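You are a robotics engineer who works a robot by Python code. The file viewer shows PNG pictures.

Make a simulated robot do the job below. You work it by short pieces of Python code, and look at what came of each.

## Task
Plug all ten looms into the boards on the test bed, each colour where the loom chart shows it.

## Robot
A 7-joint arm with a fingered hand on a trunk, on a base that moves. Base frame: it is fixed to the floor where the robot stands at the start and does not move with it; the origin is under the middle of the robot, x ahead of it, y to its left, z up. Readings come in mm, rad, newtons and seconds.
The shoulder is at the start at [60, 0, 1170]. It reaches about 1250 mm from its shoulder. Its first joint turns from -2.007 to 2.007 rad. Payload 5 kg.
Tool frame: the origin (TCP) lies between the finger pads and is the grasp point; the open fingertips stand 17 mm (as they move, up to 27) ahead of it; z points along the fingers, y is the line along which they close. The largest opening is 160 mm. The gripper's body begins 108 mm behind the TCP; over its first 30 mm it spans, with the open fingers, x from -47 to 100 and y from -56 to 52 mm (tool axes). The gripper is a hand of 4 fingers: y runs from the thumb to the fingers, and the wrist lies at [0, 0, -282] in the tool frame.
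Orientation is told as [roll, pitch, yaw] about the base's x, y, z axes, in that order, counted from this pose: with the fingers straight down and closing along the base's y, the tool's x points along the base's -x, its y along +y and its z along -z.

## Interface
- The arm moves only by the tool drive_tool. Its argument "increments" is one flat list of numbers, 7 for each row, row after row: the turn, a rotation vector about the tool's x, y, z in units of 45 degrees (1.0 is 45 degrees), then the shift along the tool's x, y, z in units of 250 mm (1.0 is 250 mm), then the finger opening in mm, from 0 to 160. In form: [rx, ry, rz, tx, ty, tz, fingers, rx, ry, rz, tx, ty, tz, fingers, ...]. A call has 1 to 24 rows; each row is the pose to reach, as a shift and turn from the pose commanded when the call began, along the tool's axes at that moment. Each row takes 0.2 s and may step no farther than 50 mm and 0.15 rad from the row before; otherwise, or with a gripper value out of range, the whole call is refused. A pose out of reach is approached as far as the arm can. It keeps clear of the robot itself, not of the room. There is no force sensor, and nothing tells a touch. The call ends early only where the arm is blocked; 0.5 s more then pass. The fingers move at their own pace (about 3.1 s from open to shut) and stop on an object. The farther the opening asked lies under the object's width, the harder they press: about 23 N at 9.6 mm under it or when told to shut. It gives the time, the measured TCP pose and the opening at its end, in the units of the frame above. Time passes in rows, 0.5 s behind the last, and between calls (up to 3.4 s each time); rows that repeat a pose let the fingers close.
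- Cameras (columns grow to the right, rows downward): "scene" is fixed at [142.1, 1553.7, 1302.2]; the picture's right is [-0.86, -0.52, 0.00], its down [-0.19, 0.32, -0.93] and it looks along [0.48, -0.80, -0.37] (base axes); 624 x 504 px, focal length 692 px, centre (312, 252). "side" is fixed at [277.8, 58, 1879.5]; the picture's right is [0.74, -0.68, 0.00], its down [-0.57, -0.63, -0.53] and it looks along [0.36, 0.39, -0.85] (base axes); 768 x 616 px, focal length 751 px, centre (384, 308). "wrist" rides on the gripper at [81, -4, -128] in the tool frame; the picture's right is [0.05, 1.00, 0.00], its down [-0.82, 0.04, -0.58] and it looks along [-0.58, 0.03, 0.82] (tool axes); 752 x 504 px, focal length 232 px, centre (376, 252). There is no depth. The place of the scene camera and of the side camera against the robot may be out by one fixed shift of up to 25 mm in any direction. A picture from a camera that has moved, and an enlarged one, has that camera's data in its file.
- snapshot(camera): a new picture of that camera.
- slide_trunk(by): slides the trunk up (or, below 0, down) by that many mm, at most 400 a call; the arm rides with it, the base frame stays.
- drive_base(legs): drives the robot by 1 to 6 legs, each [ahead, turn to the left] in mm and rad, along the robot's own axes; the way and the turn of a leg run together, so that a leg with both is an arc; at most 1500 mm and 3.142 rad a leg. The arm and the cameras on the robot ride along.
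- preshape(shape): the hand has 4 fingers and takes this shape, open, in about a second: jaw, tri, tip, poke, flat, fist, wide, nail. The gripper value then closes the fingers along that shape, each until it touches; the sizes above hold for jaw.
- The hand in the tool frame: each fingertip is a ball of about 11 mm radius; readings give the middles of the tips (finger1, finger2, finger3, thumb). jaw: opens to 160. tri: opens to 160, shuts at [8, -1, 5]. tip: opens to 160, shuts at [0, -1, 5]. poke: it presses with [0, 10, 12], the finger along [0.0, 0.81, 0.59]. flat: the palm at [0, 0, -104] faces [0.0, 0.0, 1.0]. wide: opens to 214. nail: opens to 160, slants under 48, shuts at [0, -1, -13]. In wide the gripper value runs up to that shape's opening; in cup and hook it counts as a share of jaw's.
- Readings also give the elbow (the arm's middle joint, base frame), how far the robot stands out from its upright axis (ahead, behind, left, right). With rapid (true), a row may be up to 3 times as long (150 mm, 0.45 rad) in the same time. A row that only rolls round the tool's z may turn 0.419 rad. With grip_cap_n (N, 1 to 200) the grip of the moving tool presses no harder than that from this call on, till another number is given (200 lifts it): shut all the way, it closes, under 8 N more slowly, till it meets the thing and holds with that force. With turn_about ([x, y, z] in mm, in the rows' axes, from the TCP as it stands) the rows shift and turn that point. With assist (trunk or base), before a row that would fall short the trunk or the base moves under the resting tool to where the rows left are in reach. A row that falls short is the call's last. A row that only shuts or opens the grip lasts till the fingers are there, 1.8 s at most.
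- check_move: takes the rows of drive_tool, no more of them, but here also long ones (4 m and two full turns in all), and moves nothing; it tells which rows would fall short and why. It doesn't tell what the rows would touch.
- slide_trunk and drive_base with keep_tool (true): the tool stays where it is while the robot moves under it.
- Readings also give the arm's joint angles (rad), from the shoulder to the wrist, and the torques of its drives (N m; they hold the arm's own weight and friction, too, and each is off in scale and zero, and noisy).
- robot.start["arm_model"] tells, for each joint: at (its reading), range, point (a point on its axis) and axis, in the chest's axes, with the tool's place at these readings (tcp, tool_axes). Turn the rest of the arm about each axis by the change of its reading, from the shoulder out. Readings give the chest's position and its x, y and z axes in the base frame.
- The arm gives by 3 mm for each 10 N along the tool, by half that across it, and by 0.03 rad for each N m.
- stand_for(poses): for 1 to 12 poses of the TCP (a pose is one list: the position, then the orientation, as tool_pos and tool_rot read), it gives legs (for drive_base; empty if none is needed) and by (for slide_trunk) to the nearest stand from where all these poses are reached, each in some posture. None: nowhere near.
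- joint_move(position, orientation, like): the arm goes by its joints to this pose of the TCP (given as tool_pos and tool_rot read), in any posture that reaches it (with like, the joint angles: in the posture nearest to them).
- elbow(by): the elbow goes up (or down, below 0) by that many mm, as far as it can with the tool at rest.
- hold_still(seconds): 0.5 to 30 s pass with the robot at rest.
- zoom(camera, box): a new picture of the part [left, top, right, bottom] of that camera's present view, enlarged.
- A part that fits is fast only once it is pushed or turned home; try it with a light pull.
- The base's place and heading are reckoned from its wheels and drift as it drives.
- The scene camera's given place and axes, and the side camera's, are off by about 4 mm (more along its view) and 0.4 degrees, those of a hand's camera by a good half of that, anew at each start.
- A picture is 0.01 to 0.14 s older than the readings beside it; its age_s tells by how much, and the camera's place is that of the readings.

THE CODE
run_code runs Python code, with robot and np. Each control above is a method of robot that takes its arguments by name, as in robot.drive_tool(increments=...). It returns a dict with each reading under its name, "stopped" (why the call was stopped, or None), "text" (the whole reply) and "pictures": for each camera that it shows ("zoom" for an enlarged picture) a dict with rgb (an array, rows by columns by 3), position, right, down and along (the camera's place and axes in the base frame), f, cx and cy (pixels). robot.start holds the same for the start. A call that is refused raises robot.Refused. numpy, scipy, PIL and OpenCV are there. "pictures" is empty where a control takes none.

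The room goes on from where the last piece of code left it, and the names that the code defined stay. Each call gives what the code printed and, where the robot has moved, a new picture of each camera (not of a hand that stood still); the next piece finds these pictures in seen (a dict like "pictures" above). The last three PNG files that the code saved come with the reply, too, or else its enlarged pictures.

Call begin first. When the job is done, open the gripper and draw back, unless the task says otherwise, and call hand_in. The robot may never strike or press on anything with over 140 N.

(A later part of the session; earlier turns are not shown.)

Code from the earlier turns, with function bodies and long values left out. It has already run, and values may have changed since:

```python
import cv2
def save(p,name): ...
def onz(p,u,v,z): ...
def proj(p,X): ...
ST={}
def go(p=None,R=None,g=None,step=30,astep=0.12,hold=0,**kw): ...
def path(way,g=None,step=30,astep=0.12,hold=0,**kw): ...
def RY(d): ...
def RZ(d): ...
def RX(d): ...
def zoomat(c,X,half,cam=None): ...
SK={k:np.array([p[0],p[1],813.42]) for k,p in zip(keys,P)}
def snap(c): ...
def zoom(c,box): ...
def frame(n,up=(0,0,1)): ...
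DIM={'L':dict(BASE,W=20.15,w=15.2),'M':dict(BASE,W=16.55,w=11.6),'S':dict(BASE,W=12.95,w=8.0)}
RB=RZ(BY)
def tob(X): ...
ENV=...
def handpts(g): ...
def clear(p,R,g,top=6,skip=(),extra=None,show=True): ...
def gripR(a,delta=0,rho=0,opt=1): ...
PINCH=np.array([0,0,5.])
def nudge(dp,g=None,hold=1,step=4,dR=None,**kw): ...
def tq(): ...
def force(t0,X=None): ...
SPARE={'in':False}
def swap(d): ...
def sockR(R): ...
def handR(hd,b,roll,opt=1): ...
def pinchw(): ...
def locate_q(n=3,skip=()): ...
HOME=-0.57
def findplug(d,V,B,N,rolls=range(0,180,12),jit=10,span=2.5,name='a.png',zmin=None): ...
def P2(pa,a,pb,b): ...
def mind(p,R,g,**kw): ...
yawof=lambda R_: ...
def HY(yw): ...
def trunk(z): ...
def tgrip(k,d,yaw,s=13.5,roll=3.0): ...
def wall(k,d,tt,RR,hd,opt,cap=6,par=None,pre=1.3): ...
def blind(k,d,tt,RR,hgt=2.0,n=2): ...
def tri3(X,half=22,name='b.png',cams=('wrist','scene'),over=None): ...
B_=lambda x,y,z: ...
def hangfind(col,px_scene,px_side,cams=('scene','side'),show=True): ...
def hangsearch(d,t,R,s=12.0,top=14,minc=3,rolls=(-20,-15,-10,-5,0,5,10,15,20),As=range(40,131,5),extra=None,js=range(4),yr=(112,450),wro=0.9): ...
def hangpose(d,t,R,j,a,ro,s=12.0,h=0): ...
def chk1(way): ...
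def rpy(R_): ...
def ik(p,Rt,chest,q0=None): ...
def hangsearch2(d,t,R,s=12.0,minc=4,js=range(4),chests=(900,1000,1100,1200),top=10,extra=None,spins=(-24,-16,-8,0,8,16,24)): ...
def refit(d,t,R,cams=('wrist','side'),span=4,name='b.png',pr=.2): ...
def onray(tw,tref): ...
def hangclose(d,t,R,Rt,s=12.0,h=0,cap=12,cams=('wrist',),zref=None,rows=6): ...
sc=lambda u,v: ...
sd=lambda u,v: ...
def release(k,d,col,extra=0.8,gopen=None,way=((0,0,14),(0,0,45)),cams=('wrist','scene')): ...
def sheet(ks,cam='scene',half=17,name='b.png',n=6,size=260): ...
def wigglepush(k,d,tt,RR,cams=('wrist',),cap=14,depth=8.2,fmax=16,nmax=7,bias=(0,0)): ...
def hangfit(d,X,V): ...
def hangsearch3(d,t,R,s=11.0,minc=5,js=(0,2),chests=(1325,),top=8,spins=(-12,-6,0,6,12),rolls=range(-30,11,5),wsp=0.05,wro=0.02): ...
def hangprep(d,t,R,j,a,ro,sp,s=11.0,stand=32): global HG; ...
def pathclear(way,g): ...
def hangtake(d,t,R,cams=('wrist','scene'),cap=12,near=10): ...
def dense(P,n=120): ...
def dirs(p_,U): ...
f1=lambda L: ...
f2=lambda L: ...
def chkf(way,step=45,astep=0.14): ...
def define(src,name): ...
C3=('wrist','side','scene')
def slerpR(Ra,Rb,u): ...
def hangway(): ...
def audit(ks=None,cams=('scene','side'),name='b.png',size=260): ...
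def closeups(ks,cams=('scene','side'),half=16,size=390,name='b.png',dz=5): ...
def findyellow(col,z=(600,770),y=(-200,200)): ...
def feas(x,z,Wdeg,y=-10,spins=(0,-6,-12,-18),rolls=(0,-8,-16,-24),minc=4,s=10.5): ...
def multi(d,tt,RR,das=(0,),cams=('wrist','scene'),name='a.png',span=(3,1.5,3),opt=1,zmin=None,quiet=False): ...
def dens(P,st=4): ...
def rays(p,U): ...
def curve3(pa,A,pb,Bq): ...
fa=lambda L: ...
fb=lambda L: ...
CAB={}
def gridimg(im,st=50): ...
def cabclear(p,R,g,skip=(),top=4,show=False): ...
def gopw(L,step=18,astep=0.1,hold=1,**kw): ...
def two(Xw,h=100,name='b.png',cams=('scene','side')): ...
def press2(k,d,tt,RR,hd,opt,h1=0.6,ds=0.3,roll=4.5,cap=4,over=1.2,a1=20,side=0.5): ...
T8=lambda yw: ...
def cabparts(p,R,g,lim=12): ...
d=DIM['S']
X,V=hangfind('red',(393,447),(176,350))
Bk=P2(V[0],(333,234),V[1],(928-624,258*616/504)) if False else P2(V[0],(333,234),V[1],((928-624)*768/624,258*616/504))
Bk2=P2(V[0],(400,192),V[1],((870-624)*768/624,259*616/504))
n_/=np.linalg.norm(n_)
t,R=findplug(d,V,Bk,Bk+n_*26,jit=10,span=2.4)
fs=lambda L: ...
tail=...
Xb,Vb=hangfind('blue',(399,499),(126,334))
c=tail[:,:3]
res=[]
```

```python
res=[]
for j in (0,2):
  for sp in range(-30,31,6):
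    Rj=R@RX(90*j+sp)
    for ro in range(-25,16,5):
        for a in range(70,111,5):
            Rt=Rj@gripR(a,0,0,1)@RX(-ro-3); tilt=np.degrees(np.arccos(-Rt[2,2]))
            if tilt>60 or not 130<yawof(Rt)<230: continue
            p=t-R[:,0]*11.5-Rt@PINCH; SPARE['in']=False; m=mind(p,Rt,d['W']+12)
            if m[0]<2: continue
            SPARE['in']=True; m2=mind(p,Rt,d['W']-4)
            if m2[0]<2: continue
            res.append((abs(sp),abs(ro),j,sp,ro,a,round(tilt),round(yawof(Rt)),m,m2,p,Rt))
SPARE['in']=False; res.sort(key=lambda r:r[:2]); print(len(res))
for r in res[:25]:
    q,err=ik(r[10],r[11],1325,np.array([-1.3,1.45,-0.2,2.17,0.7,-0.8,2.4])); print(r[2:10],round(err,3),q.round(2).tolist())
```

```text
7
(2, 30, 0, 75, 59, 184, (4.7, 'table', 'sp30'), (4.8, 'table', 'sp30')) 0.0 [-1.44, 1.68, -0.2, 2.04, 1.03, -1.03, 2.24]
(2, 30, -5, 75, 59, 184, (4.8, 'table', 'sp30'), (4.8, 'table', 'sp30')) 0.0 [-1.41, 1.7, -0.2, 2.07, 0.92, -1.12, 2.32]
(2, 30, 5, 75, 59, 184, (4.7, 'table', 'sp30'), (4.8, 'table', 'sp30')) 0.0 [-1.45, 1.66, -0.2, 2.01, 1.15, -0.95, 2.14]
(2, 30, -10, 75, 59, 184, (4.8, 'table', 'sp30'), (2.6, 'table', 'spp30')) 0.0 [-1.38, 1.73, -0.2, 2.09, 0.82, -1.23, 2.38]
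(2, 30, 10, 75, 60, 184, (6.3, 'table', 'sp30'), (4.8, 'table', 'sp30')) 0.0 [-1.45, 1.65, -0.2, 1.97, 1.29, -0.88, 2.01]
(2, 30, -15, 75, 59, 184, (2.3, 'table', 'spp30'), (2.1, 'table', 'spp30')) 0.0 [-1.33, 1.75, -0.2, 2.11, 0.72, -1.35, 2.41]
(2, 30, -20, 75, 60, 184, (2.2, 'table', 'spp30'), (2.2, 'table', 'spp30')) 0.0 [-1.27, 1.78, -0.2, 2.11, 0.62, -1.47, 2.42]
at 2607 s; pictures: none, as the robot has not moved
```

```python
def options(k,d,yaws=(184,274,364,454),As=(70,80,90,100,110),rolls=(-5,0,5,10),s=12,skipc=(),top=3):
    for yw in yaws:
        dd=d if (yw-4)%180==0 else swap(d); out=[]
        Q=sockR(frame(RZ(yw)[:,0])@RY(90)) if (yw-4)%180==0 else tgrip(k,dd,yw-4)[3]
        for a in As:
            for ro in rolls:
                Rt=Q@gripR(a,0,0,1)@RX(-3-ro); p=SK[k]+[0,0,HOME+s]-Rt@PINCH; ms=[]
                for sp_,g_,up in ((True,dd['W']-3,0),(False,dd['W']+6,0),(False,dd['W']+6,20)):
                    SPARE['in']=sp_; o=[m for m in clear(p+[0,0,up],Rt,g_,skip=('s'+k,),show=False) if not(m[1].endswith('b') and m[2] in('tnail','fnail','ttip','ftip'))]; ms.append(o[0]); ms.append(cabclear(p+[0,0,up],Rt,g_,skip=skipc)[0][:3])
                out.append((min(m[0] for m in ms),a,ro,round(yawof(Rt)),sorted(ms)[:3]))
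        out.sort(key=lambda o:-o[0]); print('yaw',yw)
        for o in out[:top]: print('  ',o)
        print('   upright',[o for o in out if o[1]==90 and o[2]==0])
    SPARE['in']=False
options('FAN',DIM['S'],skipc=('red',))
```

```text
yaw 184
   (-14.0, 90, -5, 184, [(-14.0, 'fan', 'tprox'), (-10.8, 'fan', 'tprox'), (-3.0, 'yellow', 'sp30')])
   (-14.8, 80, -5, 184, [(-14.8, 'fan', 'tprox'), (-11.1, 'fan', 'tprox'), (-4.5, 'brown', 'spp-30')])
   (-14.8, 100, -5, 184, [(-14.8, 'fan', 'tprox'), (-11.1, 'fan', 'tprox'), (-5.6, 'yellow', 'sp30')])
   upright [(-19.2, 90, 0, 184, [(-19.2, 'fan', 'tprox'), (-16.2, 'fan', 'tprox'), (-4.7, 'fan', 'tmid')])]
yaw 274
   (17.2, 90, 0, 274, [(17.2, 'chart', 'spn-30'), (20.3, 'brown', 'tprox'), (20.9, 'brown', 'tprox')])
   (16.5, 90, 5, 274, [(16.5, 'brown', 'tprox'), (17.7, 'brown', 'tprox'), (20.3, 'bed', 'tnail')])
   (13.9, 80, 0, 274, [(13.9, 'chart', 'spn-30'), (14.0, 'brown', 'tprox'), (14.9, 'brown', 'tprox')])
   upright [(17.2, 90, 0, 274, [(17.2, 'chart', 'spn-30'), (20.3, 'brown', 'tprox'), (20.9, 'brown', 'tprox')])]
yaw 364
   (-12.9, 110, -5, 364, [(-12.9, 'fan', 'spp30'), (-12.2, 'fan', 'fprox'), (-4.5, 'fan', 'fmid')])
   (-13.1, 70, 0, 364, [(-13.1, 'fan', 'sp-30'), (-8.5, 'fan', 'spp-30'), (0.2, 'fan', 'fmid')])
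   (-13.1, 110, 0, 364, [(-13.1, 'fan', 'sp-30'), (-7.5, 'fan', 'fprox'), (0.2, 'fan', 'fmid')])
   upright [(-14.4, 90, 0, 364, [(-14.4, 'fan', 'sp-30'), (-7.2, 'fan', 'fprox'), (1.2, 'fan', 'fmid')])]
yaw 454
   (-4.3, 90, 10, 454, [(-4.3, 'brown', 'sp30'), (-2.2, 'brown', 'sp30'), (9.8, 'brown', 'sp-30')])
   (-6.1, 100, 10, 454, [(-6.1, 'brown', 'sp30'), (-3.1, 'brown', 'sp30'), (4.6, 'brown', 'sp-30')])
   (-6.4, 90, 5, 454, [(-6.4, 'brown', 'sp30'), (-3.6, 'brown', 'spp30'), (6.5, 'brown', 'sp30')])
   upright [(-8.7, 90, 0, 454, [(-8.7, 'brown', 'spp30'), (-7.9, 'brown', 'spp30'), (3.8, 'brown', 'sp30')])]
at 2607 s; pictures: none, as the robot has not moved
```

```python
go(B_(-160,-170,950),HY(190),step=25); go(B_(-215,-130,905),HY(170),g=16,step=20,hold=1); print(ST['q'])
trunk(1200); trunk(1330)
c=tail[6,:3]; Rt=handR(170,42,-5,1); p=c-Rt@PINCH; SPARE['in']=False; clear(p,Rt,16,top=3); SPARE['in']=True; clear(p,Rt,2,top=3); SPARE['in']=False
Rv=HY(170)
way=[(B_(-290,-50,835),slerpR(Rv,Rt,0.35)),(B_(-305,15,770),slerpR(Rv,Rt,0.75)),(p-Rt[:,2]*30+RB@[-14,0,-8],Rt)]
print(chk1(way),pathclear(way,16)); print([cabclear(p_,R_,16)[0] for p_,R_ in way])
```

```text
[-0.15 -0.09  0.13  2.18 -0.03  1.07  2.02]
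trunk None 1196.5 [-0.23  0.47  0.05  2.42 -0.22  0.28  2.23]
trunk None 1328.0 [-0.33  0.79 -0.05  2.37 -0.39  0.    2.41]
[(8.4, 'table', 'tmid'), (10.1, 'table', 'tj'), (10.8, 'table', 'tprox')]
[(10.2, 'table', 'tmid'), (11.3, 'table', 'tj'), (12.2, 'table', 'sp30')]
every row is in reach (29.2, 'table', 'ttip')
[(69.7, 'red', 'tj', (-223, 23, 809)), (30.9, 'red', 'tnail', (-254, 40, 748)), (18.9, 'red', 'ttip', (-257, 42, 740))]
at 2617 s; pictures: scene, wrist, side
```

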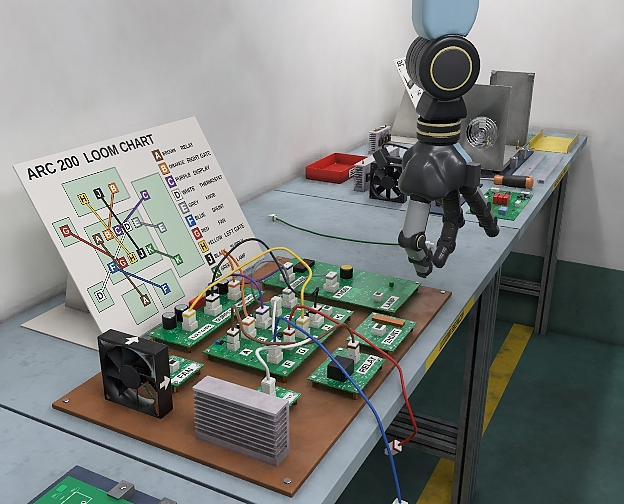

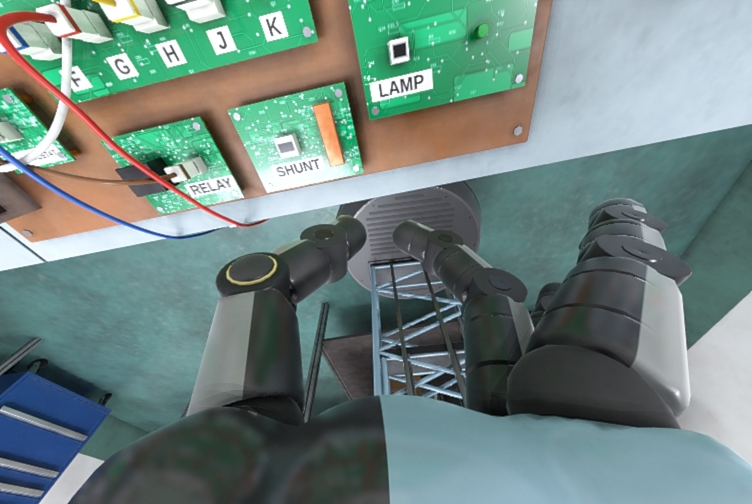

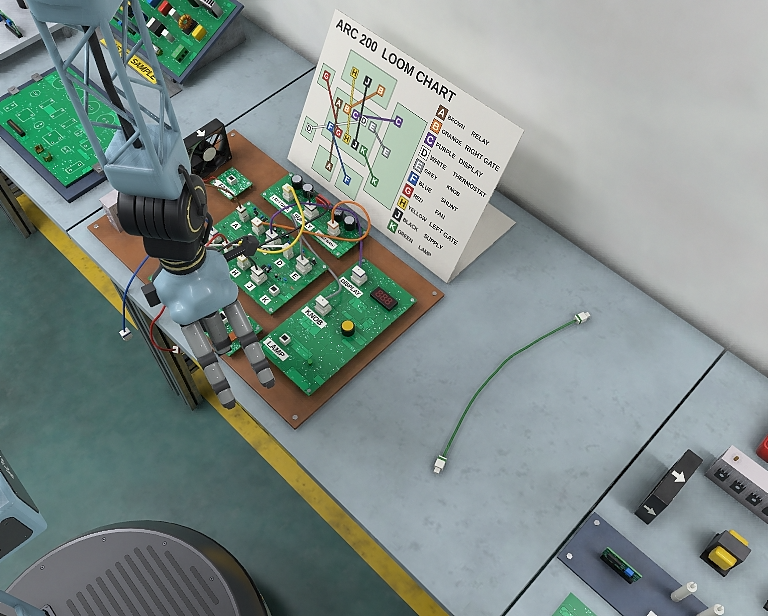

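```python
path(way[:2],g=16,step=18,hold=0); go(*way[2],step=10,hold=2); print(ST['q'],locate_q())
w=snap('wrist'); ow=w['tp']-ST['p']; print(ow)
im=zoomat('wrist',c,50); a=im['rgb'].copy()
for u in proj(im,tail[:,:3]): cv2.circle(a,(int(u[0]),int(u[1])),2,(0,255,255),-1)
im=zoomat('scene',c,50); b=im['rgb'].copy()
for u in proj(im,tail[:,:3]): cv2.circle(b,(int(u[0]),int(u[1])),2,(0,255,255),-1)
save(np.hstack([a,b]),'b.png'); print(cabparts(p,Rt,16))
```

```text
[-1.41  1.49 -0.2   2.22  0.77 -0.82  2.57] False
[-0.51  0.68  0.12]
[]
at 2623 s; pictures: scene, wrist, side, b.png
```

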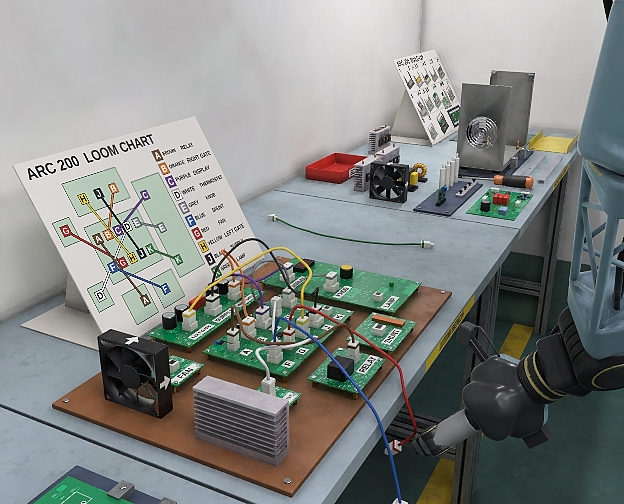

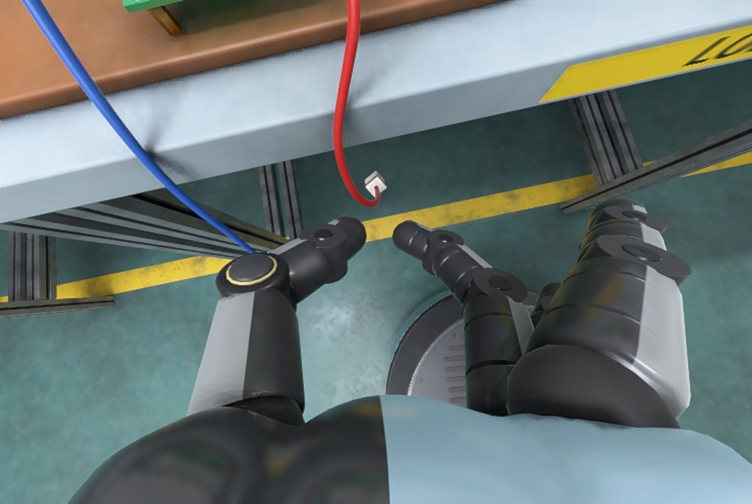

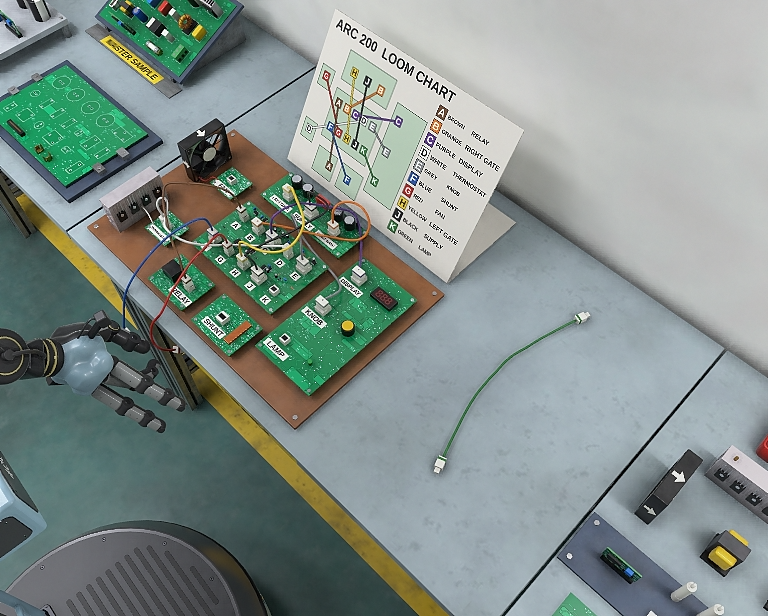

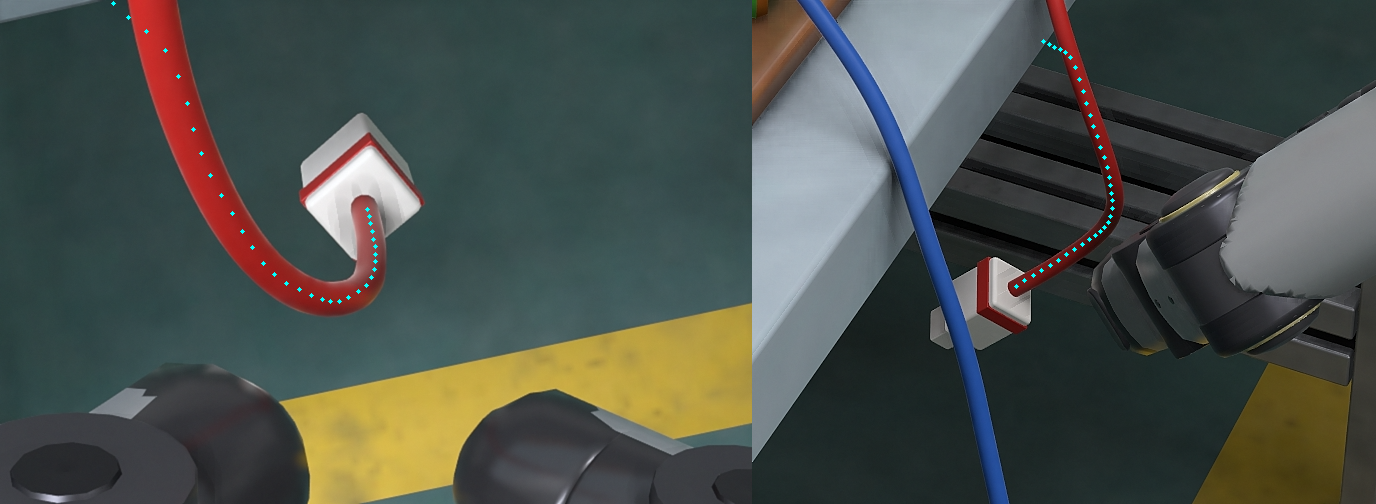

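```python
go(p-ow-Rt[:,2]*8,Rt,step=7,hold=0); go(p-ow,Rt,step=4,hold=2)
nudge([0,0,0],g=0,hold=3,grip_cap_n=12); SPARE['in']=True
R1=handR(172,25,-3,1); c1=B_(-272,28,700); print(mind(c1-R1@PINCH,R1,2))
gopw([(c1,R1)],step=6,astep=0.07,hold=2); print(ST['r']['grip_width'],ST['q'])
Xw=c1+[0,0,-10]; save(np.hstack([cv2.resize(zoomat(c_,Xw,50)['rgb'],(520,420)) for c_ in C3]),'b.png')
```

```text
(21.7, 'table', 'sp30')
0.1 [-1.14  1.37 -0.2   2.25  0.31 -0.69  2.56]
at 2629 s; pictures: scene, wrist, side, b.png
```

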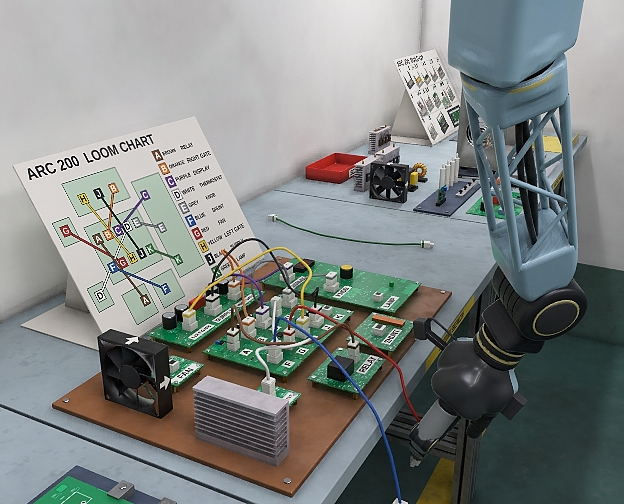

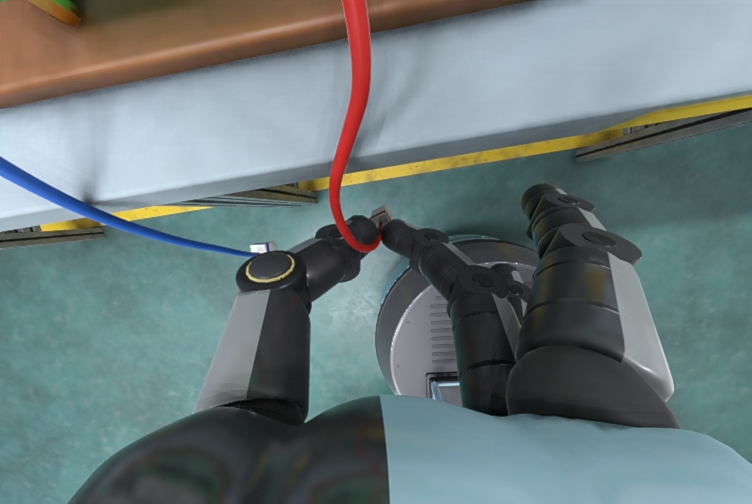

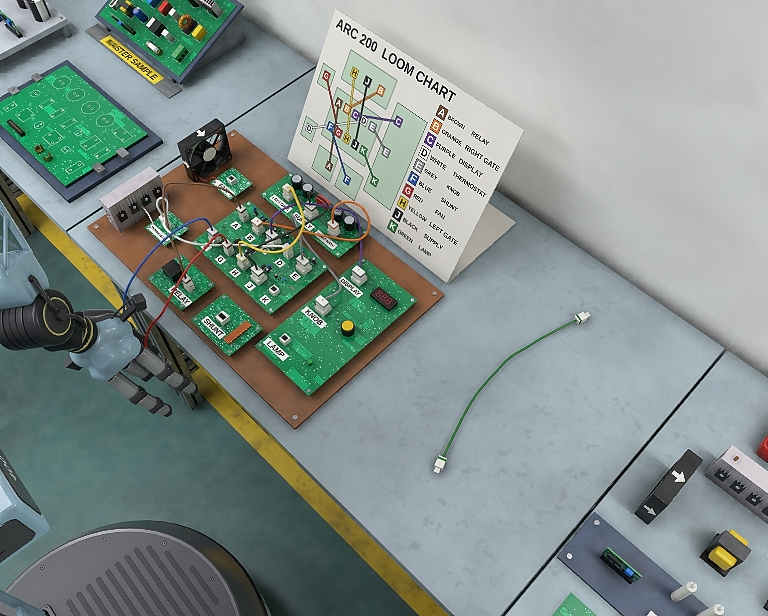

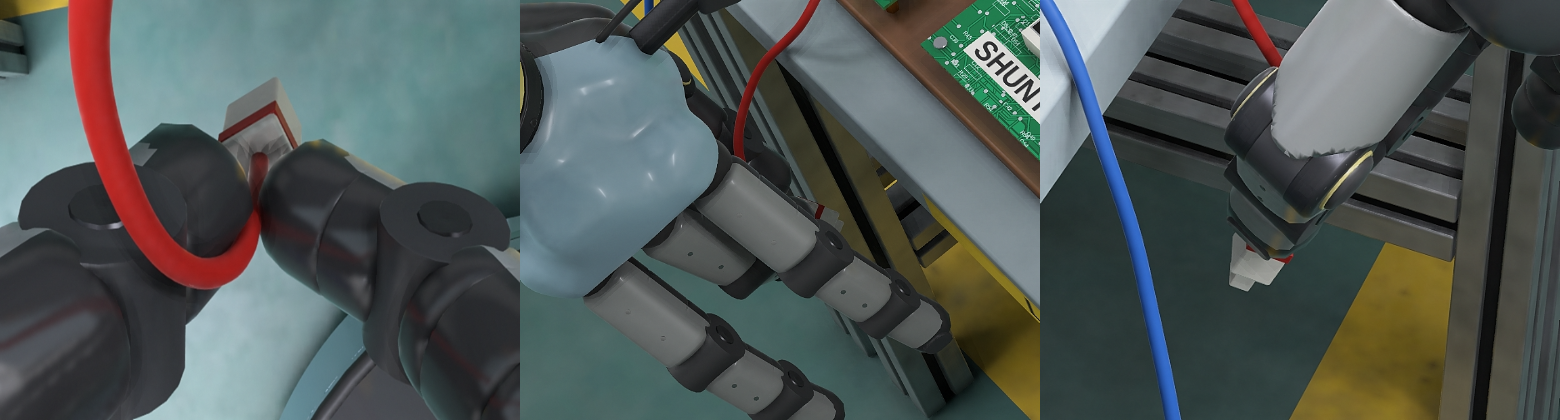

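```python
for cb,yw,b in (((-305,30,708),176,0),((-310,30,715),176,-5),((-312,30,722),176,-10),((-315,30,728),190,-10),((-315,30,728),205,-5)):
    R2=handR(yw,b,0,1); p2=B_(*cb)-R2@PINCH; print(cb,yw,b,mind(p2,R2,2),cabclear(p2,R2,2)[:2],chk1([(p2,R2)]),round(np.linalg.norm(np.array(cb)-[-243,38,782])))
print(ST['q']); V=[zoomat(c_,c1+[8,0,-28],30) for c_ in ('wrist','scene')]
n_=ST['R'][:,2]; t,R=findplug(d,V,c1+n_*20,c1+n_*46,jit=10,span=3.2); print((RB.T@R).round(2))
```

```text
(-305, 30, 708) 176 0 (28.1, 'table', 'spp30') [(10.0, 'red', 'cam', (-205, 25, 824)), (43.8, 'blue', 'tprox', (-257, 123, 751))] every row is in reach 97
(-310, 30, 715) 176 -5 (27.2, 'table', 'spp30') [(5.9, 'red', 'cam', (-202, 26, 826)), (40.7, 'brown', 'cam', (-153, 45, 862))] every row is in reach 95
(-312, 30, 722) 176 -10 (19.7, 'pRELAY', 'cam') [(0.5, 'red', 'cam', (-197, 26, 829)), (33.5, 'brown', 'cam', (-153, 45, 862))] every row is in reach 92
(-315, 30, 728) 190 -10 (11.2, 'table', 'spp30') [(14.1, 'red', 'cam', (-195, 27, 830)), (28.5, 'brown', 'cam', (-153, 45, 862))] every row is in reach 90
(-315, 30, 728) 205 -5 (-1.7, 'table', 'spp30') [(31.7, 'red', 'spp30', (-227, 24, 804)), (46.7, 'blue', 'cam', (-186, 117, 839))] every row is in reach 90
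[-1.14  1.37 -0.2   2.25  0.31 -0.69  2.56]
bed [-258.21   25.31  665.27] heading -11 slant 65 roll -36 [0.97, 0.62]
[[ 0.4  -0.3   0.86]
 [-0.11  0.92  0.37]
 [-0.91 -0.25  0.34]]
at 2629 s; pictures: scene, wrist, side, a.png
```

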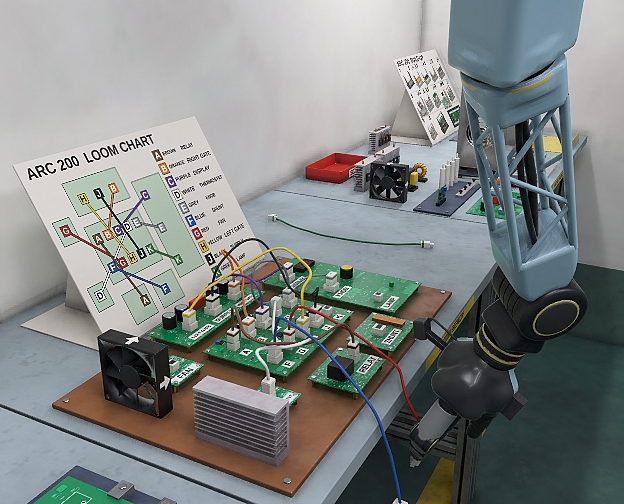

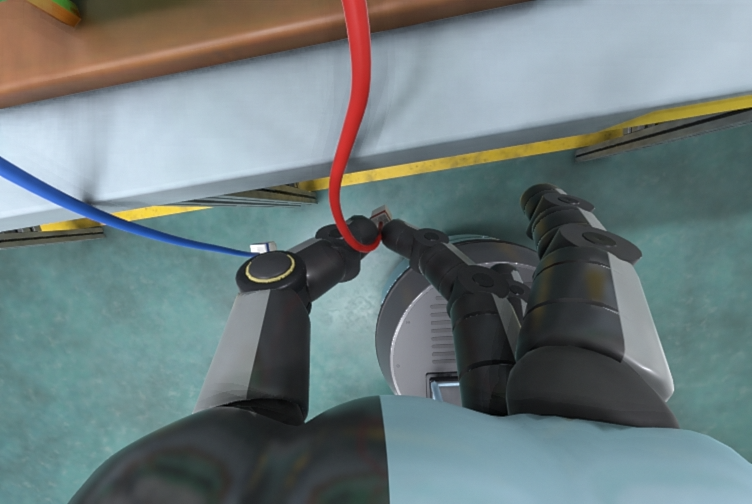

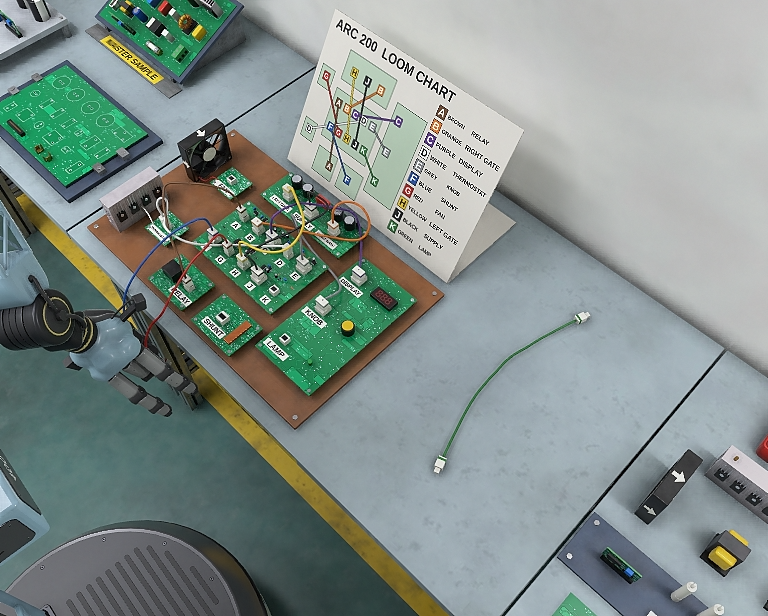

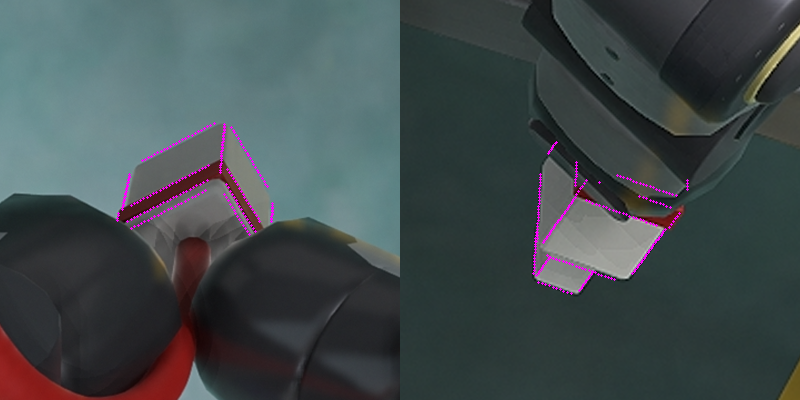

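```python
R2=handR(166,-4,0,1); c2=B_(-308,30,712); print(mind(c2-R2@PINCH,R2,2),cabclear(c2-R2@PINCH,R2,2)[:2])
gopw([(c2,R2)],step=6,astep=0.07,hold=3)
nudge([0,0,0],g=26,hold=4,grip_cap_n=200); SPARE['in']=False
R3=handR(166,15,0,1); gopw([(B_(-330,26,735),R3)],step=8,hold=6); print(ST['q'])
Xw=B_(-275,28,680); save(np.hstack([cv2.resize(zoomat(c_,Xw,60)['rgb'],(520,420)) for c_ in C3]),'b.png')
```

```text
(28.5, 'relb', 'cam') [(13.7, 'red', 'cam', (-207, 25, 822)), (41.5, 'blue', 'tprox', (-255, 123, 757))]
[-1.06  1.23 -0.12  2.33  0.29 -0.51  2.57]
at 2635 s; pictures: scene, wrist, side, b.png
```

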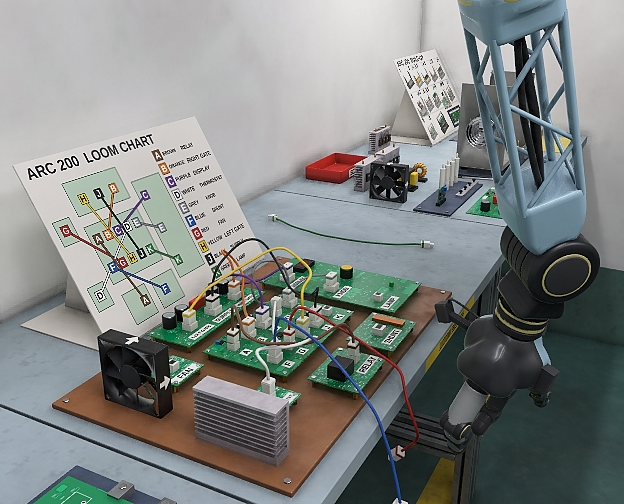

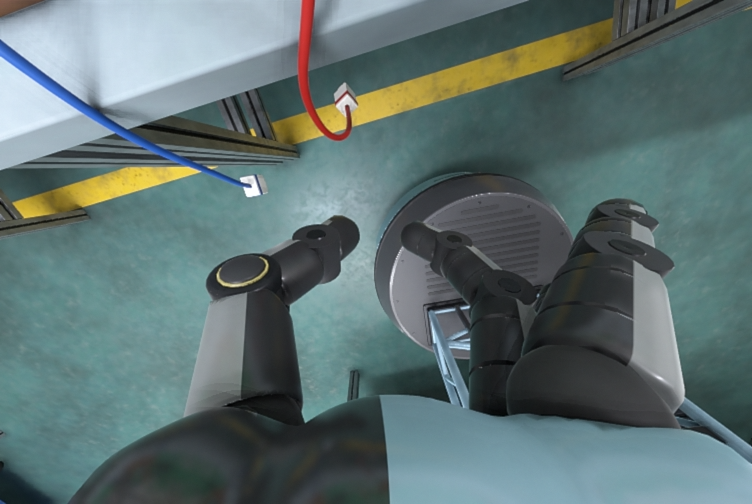

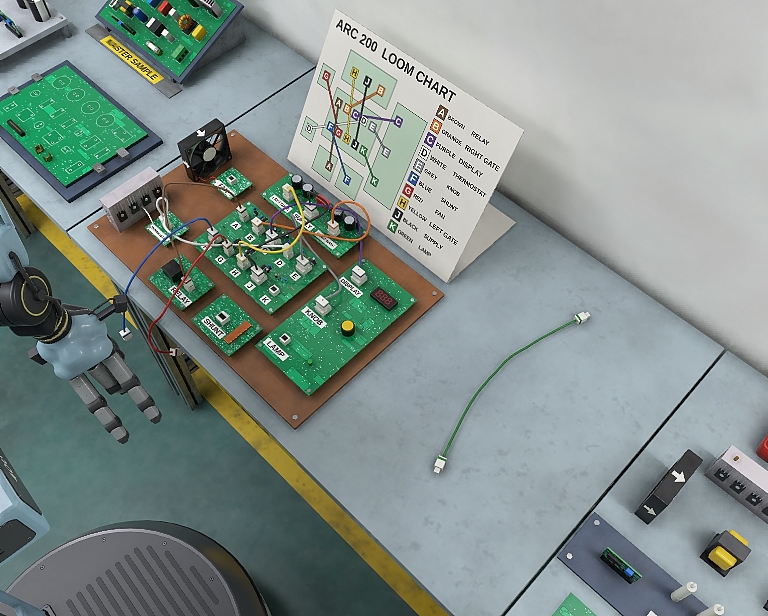

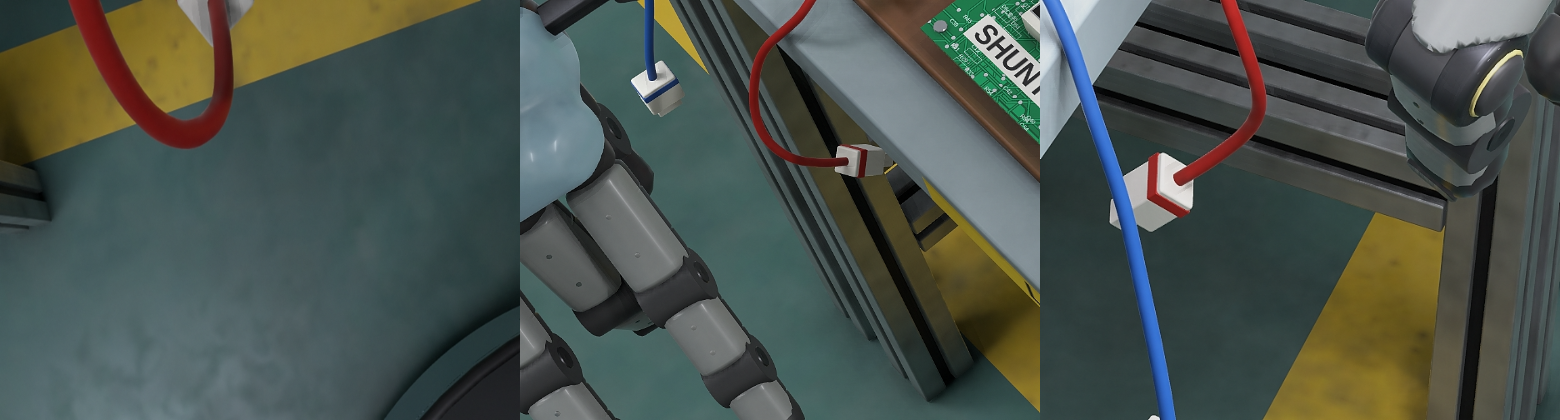

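```python
X,V=hangfind('red',(397,452),(174,352)); V=[zoomat('wrist',X,26)]+V
n_=RB@np.array([0.62,-0.05,-0.78]); t,R=findplug(d,V,X-n_*10,X+n_*16,jit=8,span=3.2); print((RB.T@R).round(2),ST['OF'])
def direct(t,R,d,js=(0,1,2,3),minc=3,tmax=60,s=11.5,spins=range(-30,31,5),n=14,op=10):
    res=[]
    for j in js:
      dd=swap(d) if j%2 else d
      for sp in spins:
        Rj=R@RX(90*j+sp)
        for ro in range(-20,16,5):
            for a in range(60,116,5):
                Rt=Rj@gripR(a,0,0,1)@RX(-ro-3); tilt=np.degrees(np.arccos(-Rt[2,2]))
                if tilt>tmax or not 107<yawof(Rt)<240: continue
                p=t-R[:,0]*s-Rt@PINCH; SPARE['in']=False; m=mind(p,Rt,dd['W']+op)
                if m[0]<minc: continue
                SPARE['in']=True; m2=mind(p,Rt,dd['W']-4)
                if m2[0]<minc: continue
                res.append((abs(sp)+0.3*abs(ro)+0.3*abs(a-88),j,sp,ro,a,round(tilt),round(yawof(Rt)),m,m2,p,Rt))
    SPARE['in']=False; res.sort(key=lambda r:r[0]); print(len(res))
    for r in res[:n]:
        q,err=ik(r[9],r[10],1325,np.array([-1.3,1.45,-0.2,2.17,0.7,-0.8,2.4])); print(r[1:9],cabclear(r[9],r[10],20,skip=('red',))[0][:3],round(err,3),q.round(2).tolist())
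    return res
res=direct(t,R,d)
```

```text
[-235.44   28.82  674.21]
bed [-228.16   27.77  664.97] heading 2 slant 48 roll -27 [0.88, 0.71, 0.77]
[[ 0.67 -0.32  0.67]
 [-0.02  0.9   0.45]
 [-0.74 -0.31  0.6 ]] [[ 0.84 -0.21  0.22]
 [ 0.01  0.03 -0.02]
 [-0.08 -0.    0.  ]]
59
(3, -15, -20, 85, 59, 123, (3.9, 'table', 'tmid'), (6.7, 'table', 'tprox')) (45.1, 'blue', 'tprox') 0.0 [-1.4, 1.74, -0.2, 2.09, 0.82, -1.24, 3.25]
(3, -20, -20, 85, 58, 128, (6.3, 'table', 'tmid'), (8.6, 'table', 'tprox')) (43.0, 'blue', 'tprox') 0.0 [-1.38, 1.74, -0.2, 2.1, 0.77, -1.26, 3.18]
(3, -20, -15, 80, 58, 124, (3.3, 'table', 'tprox'), (6.6, 'table', 'tprox')) (34.7, 'blue', 'tprox') 0.0 [-1.43, 1.71, -0.2, 2.07, 0.91, -1.11, 3.08]
(2, 25, 0, 80, 53, 186, (5.2, 'table', 'sp30'), (5.9, 'table', 'sp30')) (14.4, 'blue', 'tprox') 0.0 [-1.4, 1.64, -0.2, 2.08, 0.9, -0.97, 2.25]
(2, 25, -5, 80, 52, 186, (5.3, 'table', 'sp30'), (4.6, 'table', 'spp30')) (20.4, 'blue', 'tprox') 0.0 [-1.37, 1.66, -0.2, 2.11, 0.79, -1.08, 2.32]
(2, 25, 0, 75, 58, 187, (8.8, 'table', 'sp30'), (9.6, 'table', 'sp30')) (14.7, 'blue', 'tprox') 0.0 [-1.45, 1.69, -0.2, 2.04, 1.01, -1.02, 2.24]
(2, 25, 5, 80, 53, 186, (5.0, 'table', 'sp30'), (5.9, 'table', 'sp30')) (9.1, 'blue', 'tprox') 0.0 [-1.41, 1.62, -0.2, 2.04, 1.03, -0.88, 2.14]
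(2, 25, -10, 80, 52, 186, (4.2, 'table', 'spp30'), (3.1, 'table', 'spp30')) (26.8, 'blue', 'tprox') 0.0 [-1.33, 1.68, -0.2, 2.13, 0.68, -1.19, 2.37]
(2, 25, -5, 75, 57, 187, (9.0, 'table', 'sp30'), (9.6, 'table', 'sp30')) (20.9, 'blue', 'tprox') 0.0 [-1.43, 1.71, -0.2, 2.07, 0.89, -1.11, 2.32]
(2, 25, 5, 75, 58, 187, (8.6, 'table', 'sp30'), (9.6, 'table', 'sp30')) (9.2, 'blue', 'tprox') 0.0 [-1.46, 1.67, -0.2, 2.01, 1.13, -0.93, 2.14]
(2, 25, 10, 80, 54, 186, (5.1, 'table', 'sp30'), (5.9, 'table', 'sp30')) (5.1, 'blue', 'tprox') 0.0 [-1.43, 1.61, -0.2, 2.0, 1.18, -0.81, 2.01]
(3, -25, -15, 85, 54, 133, (3.0, 'table', 'tprox'), (5.8, 'table', 'tprox')) (36.5, 'blue', 'tprox') 0.0 [-1.35, 1.69, -0.2, 2.12, 0.73, -1.18, 3.06]
(2, 30, 0, 85, 47, 179, (10.1, 'table', 'sp30'), (8.5, 'table', 'spp30')) (13.5, 'blue', 'tprox') 0.0 [-1.34, 1.59, -0.2, 2.11, 0.8, -0.92, 2.32]
(3, -25, -20, 90, 54, 136, (5.1, 'table', 'tmid'), (7.0, 'table', 'tprox')) (45.0, 'blue', 'tprox') 0.0 [-1.28, 1.72, -0.2, 2.14, 0.59, -1.35, 3.12]
at 2635 s; pictures: b.png, a.png
```

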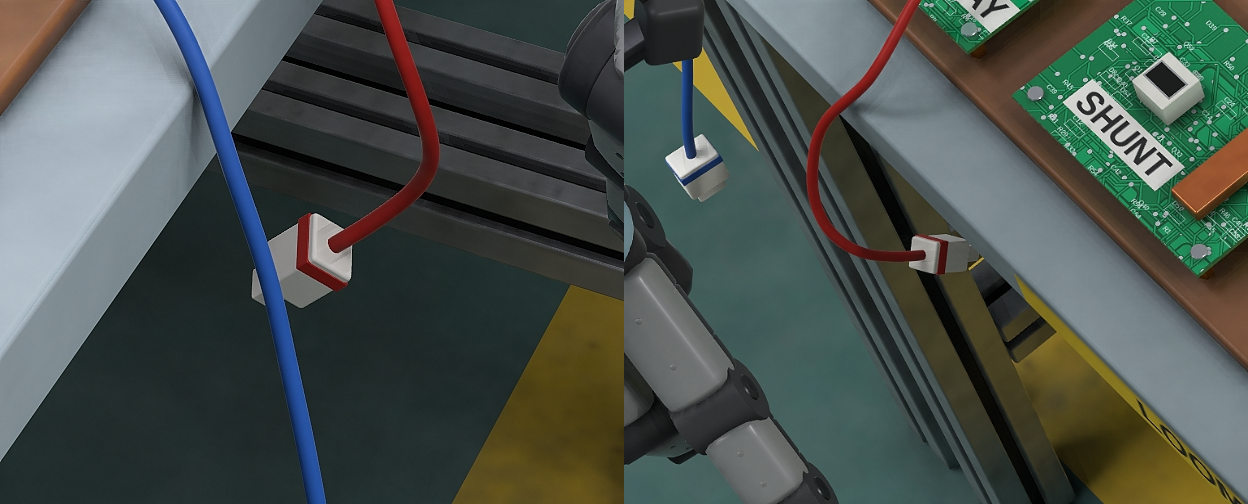

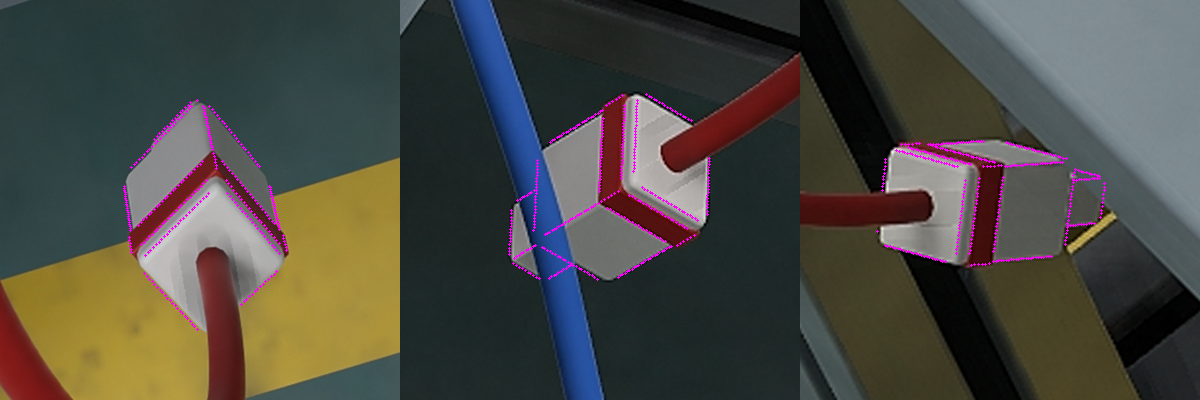

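```python
Rj=R@RX(180+27); Rt=Rj@gripR(82,0,0,1)@RX(-3+2); s_=11.5; p=t-R[:,0]*s_-Rt@PINCH
SPARE['in']=False; clear(p,Rt,d['W']+11,top=3); SPARE['in']=True; clear(p,Rt,d['W']-4,top=3); SPARE['in']=False; print(cabclear(p,Rt,24,skip=('red',))[0],yawof(Rt))
ps=p-Rt[:,2]*26-Rt[:,0]*12
way=[(ps-Rt[:,2]*20-Rt[:,0]*15,slerpR(ST['R'],Rt,0.8)),(ps,Rt)]; print(chk1(way+[(p,Rt)]),pathclear(way+[(p,Rt)],24))
path(way,g=d['W']+11,step=10,astep=0.09,hold=3); print(ST['q'])
t2,R2,of,q=refit(d,t,R,cams=('wrist','scene'),name='a.png'); print(t2-t,of,q)
```

```text
[(7.3, 'table', 'sp30'), (59.4, 'bed', 'spp30'), (59.7, 'bed', 'sp30')]
[(6.9, 'table', 'spp30'), (7.1, 'table', 'sp30'), (57.6, 'bed', 'spp30')]
(14.1, 'blue', 'tprox', (-269, 121, 705)) 183.04120800947152
every row is in reach (7.3, 'table', 'sp30')
[-1.57  1.64 -0.27  2.14  0.86 -0.87  2.47]
moved [-0.01  0.19 -0.24] [0.65, 0.73] [ 0.68  0.35 -0.42] turn [ 0.2 -0.   1. ]
[-0.01  0.19 -0.24] [ 0.68  0.35 -0.42] [0.65, 0.73]
at 2638 s; pictures: scene, wrist, side, a.png
```

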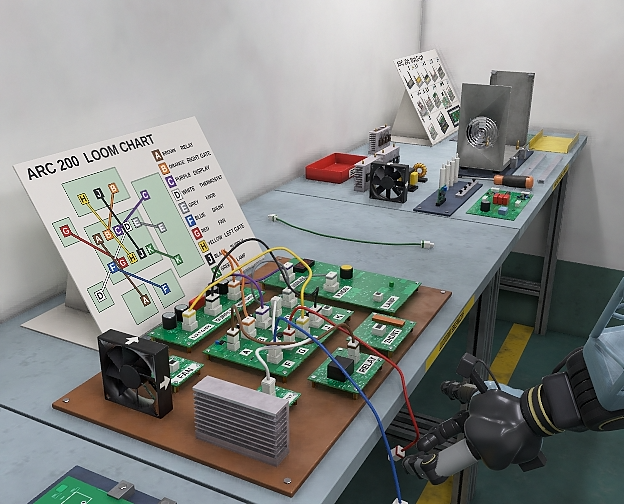

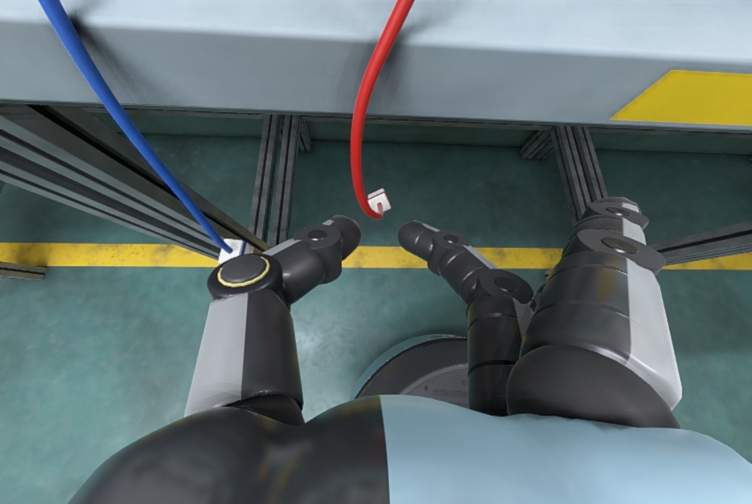

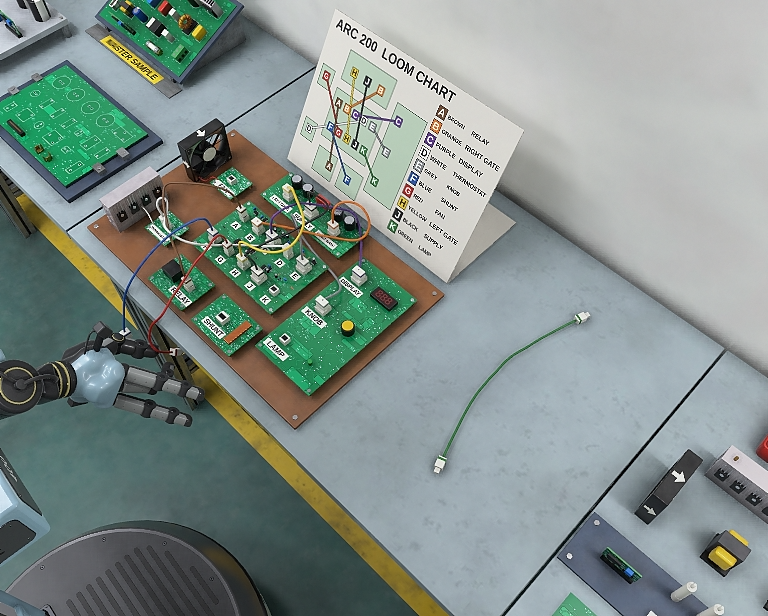

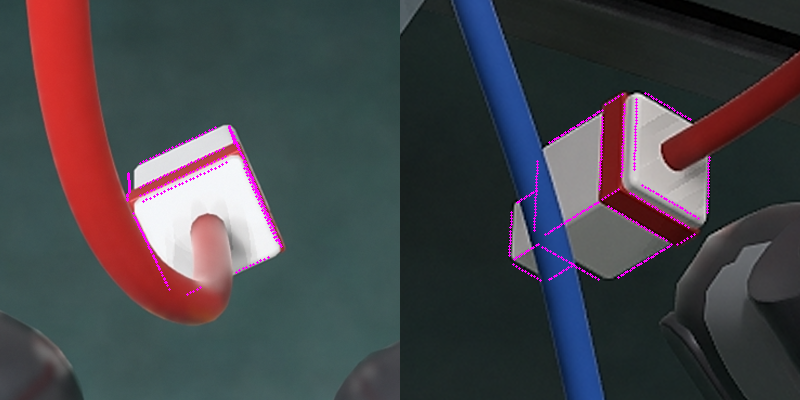

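```python
w=snap('wrist'); print(tob(w['position']))
for v in (108,125,130): print(v,[tob(onz(w,440,v,z)).round(0).tolist() for z in (740,720,700,680)])
SPARE['in']=False; P_,r_,N_=handpts(24); Pb=tob(p+P_@Rt.T); i=np.argsort(-(Pb[:,0]+r_))[:400]
for nm in ('sp30','spn30','spp30','ftip','fnail','ttip','tnail'):
    j=np.where(N_==nm)[0]; j=j[(Pb[j,0]+r_[j]).argmax()]; print(nm,Pb[j].round(0),r_[j])
save(zoom('wrist',[300,60,700,260])['rgb'],'b.png')
```

```text
[-314.76   39.29  827.8 ]
108 [[-219.0, 3.0, 740.0], [-197.0, -5.0, 720.0], [-175.0, -13.0, 700.0], [-154.0, -22.0, 680.0]]
125 [[-229.0, 4.0, 740.0], [-210.0, -4.0, 720.0], [-190.0, -12.0, 700.0], [-170.0, -20.0, 680.0]]
130 [[-232.0, 4.0, 740.0], [-213.0, -4.0, 720.0], [-194.0, -12.0, 700.0], [-175.0, -20.0, 680.0]]
sp30 [-236.  -96.  711.] 10.3
spn30 [-230. -109.  713.] 1.5
spp30 [-268.  -58.  738.] 13.0
ftip [-236.    6.  673.] 9.9
fnail [-224.    8.  670.] 1.0
ttip [-236.   51.  674.] 11.7
tnail [-222.   54.  670.] 1.0
at 2638 s; pictures: b.png
```

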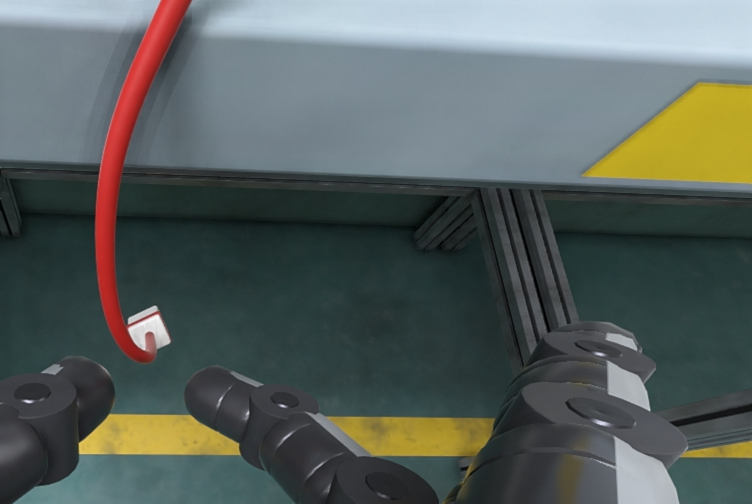

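```python
w=snap('wrist'); e=t2+of-R2[:,0]*s_-(w['tp']+w['tR']@PINCH); print(e@Rt); P1=ST['p']+e
go(P1-Rt[:,2]*12-Rt[:,0]*1.5,Rt,step=6,hold=2); t0=tq()
t3,R3,of,q=refit(d,t2,R2,cams=('wrist','scene'),span=2,name='a.png'); assert q[0]>0.45 and np.linalg.norm(t3-t2)<4
w=snap('wrist'); e=t3+of-R3[:,0]*s_-(w['tp']+w['tR']@PINCH); print('to go',e@Rt); go(ST['p']+e,Rt,step=4,hold=3); print(force(t0).round(1))
nudge([0,0,0],g=0,hold=8,grip_cap_n=13); SPARE['in']=True; ft=ST['r']['fingertips']; print('closed',ST['r']['grip_width'],'tips %.1f'%(ft[1][1]-ft[3][1]),ft)
Rh=slerpR(Rt,handR(175,10,0,1),0.5); gopw([(B_(-262,27,682),slerpR(Rt,Rh,0.4)),(B_(-280,25,700),Rh)],step=7,astep=0.07,hold=2)
Xw=pinchw(); save(np.hstack([cv2.resize(zoomat(c_,Xw,30)['rgb'],(520,420)) for c_ in C3]),'b.png'); print(ST['r']['grip_width'])
```

```text
[12.5  -0.83 27.98]
moved [0.05 0.09 0.06] [0.68, 0.83] [ 0.44  0.97 -0.83] turn [ 0.2 -0.2  0.6]
to go [ 1.6  -0.19 12.59]
[-1.8 -0.6  2.5]
closed 10.9 tips 30.1 [[30.6, 103.1, 1.2], [-0.8, 12.6, 6.4], [-30.3, 96.2, 3.5], [1.0, -17.5, 2.9]]
10.9
at 2645 s; pictures: scene, wrist, side, a.png, b.png
```

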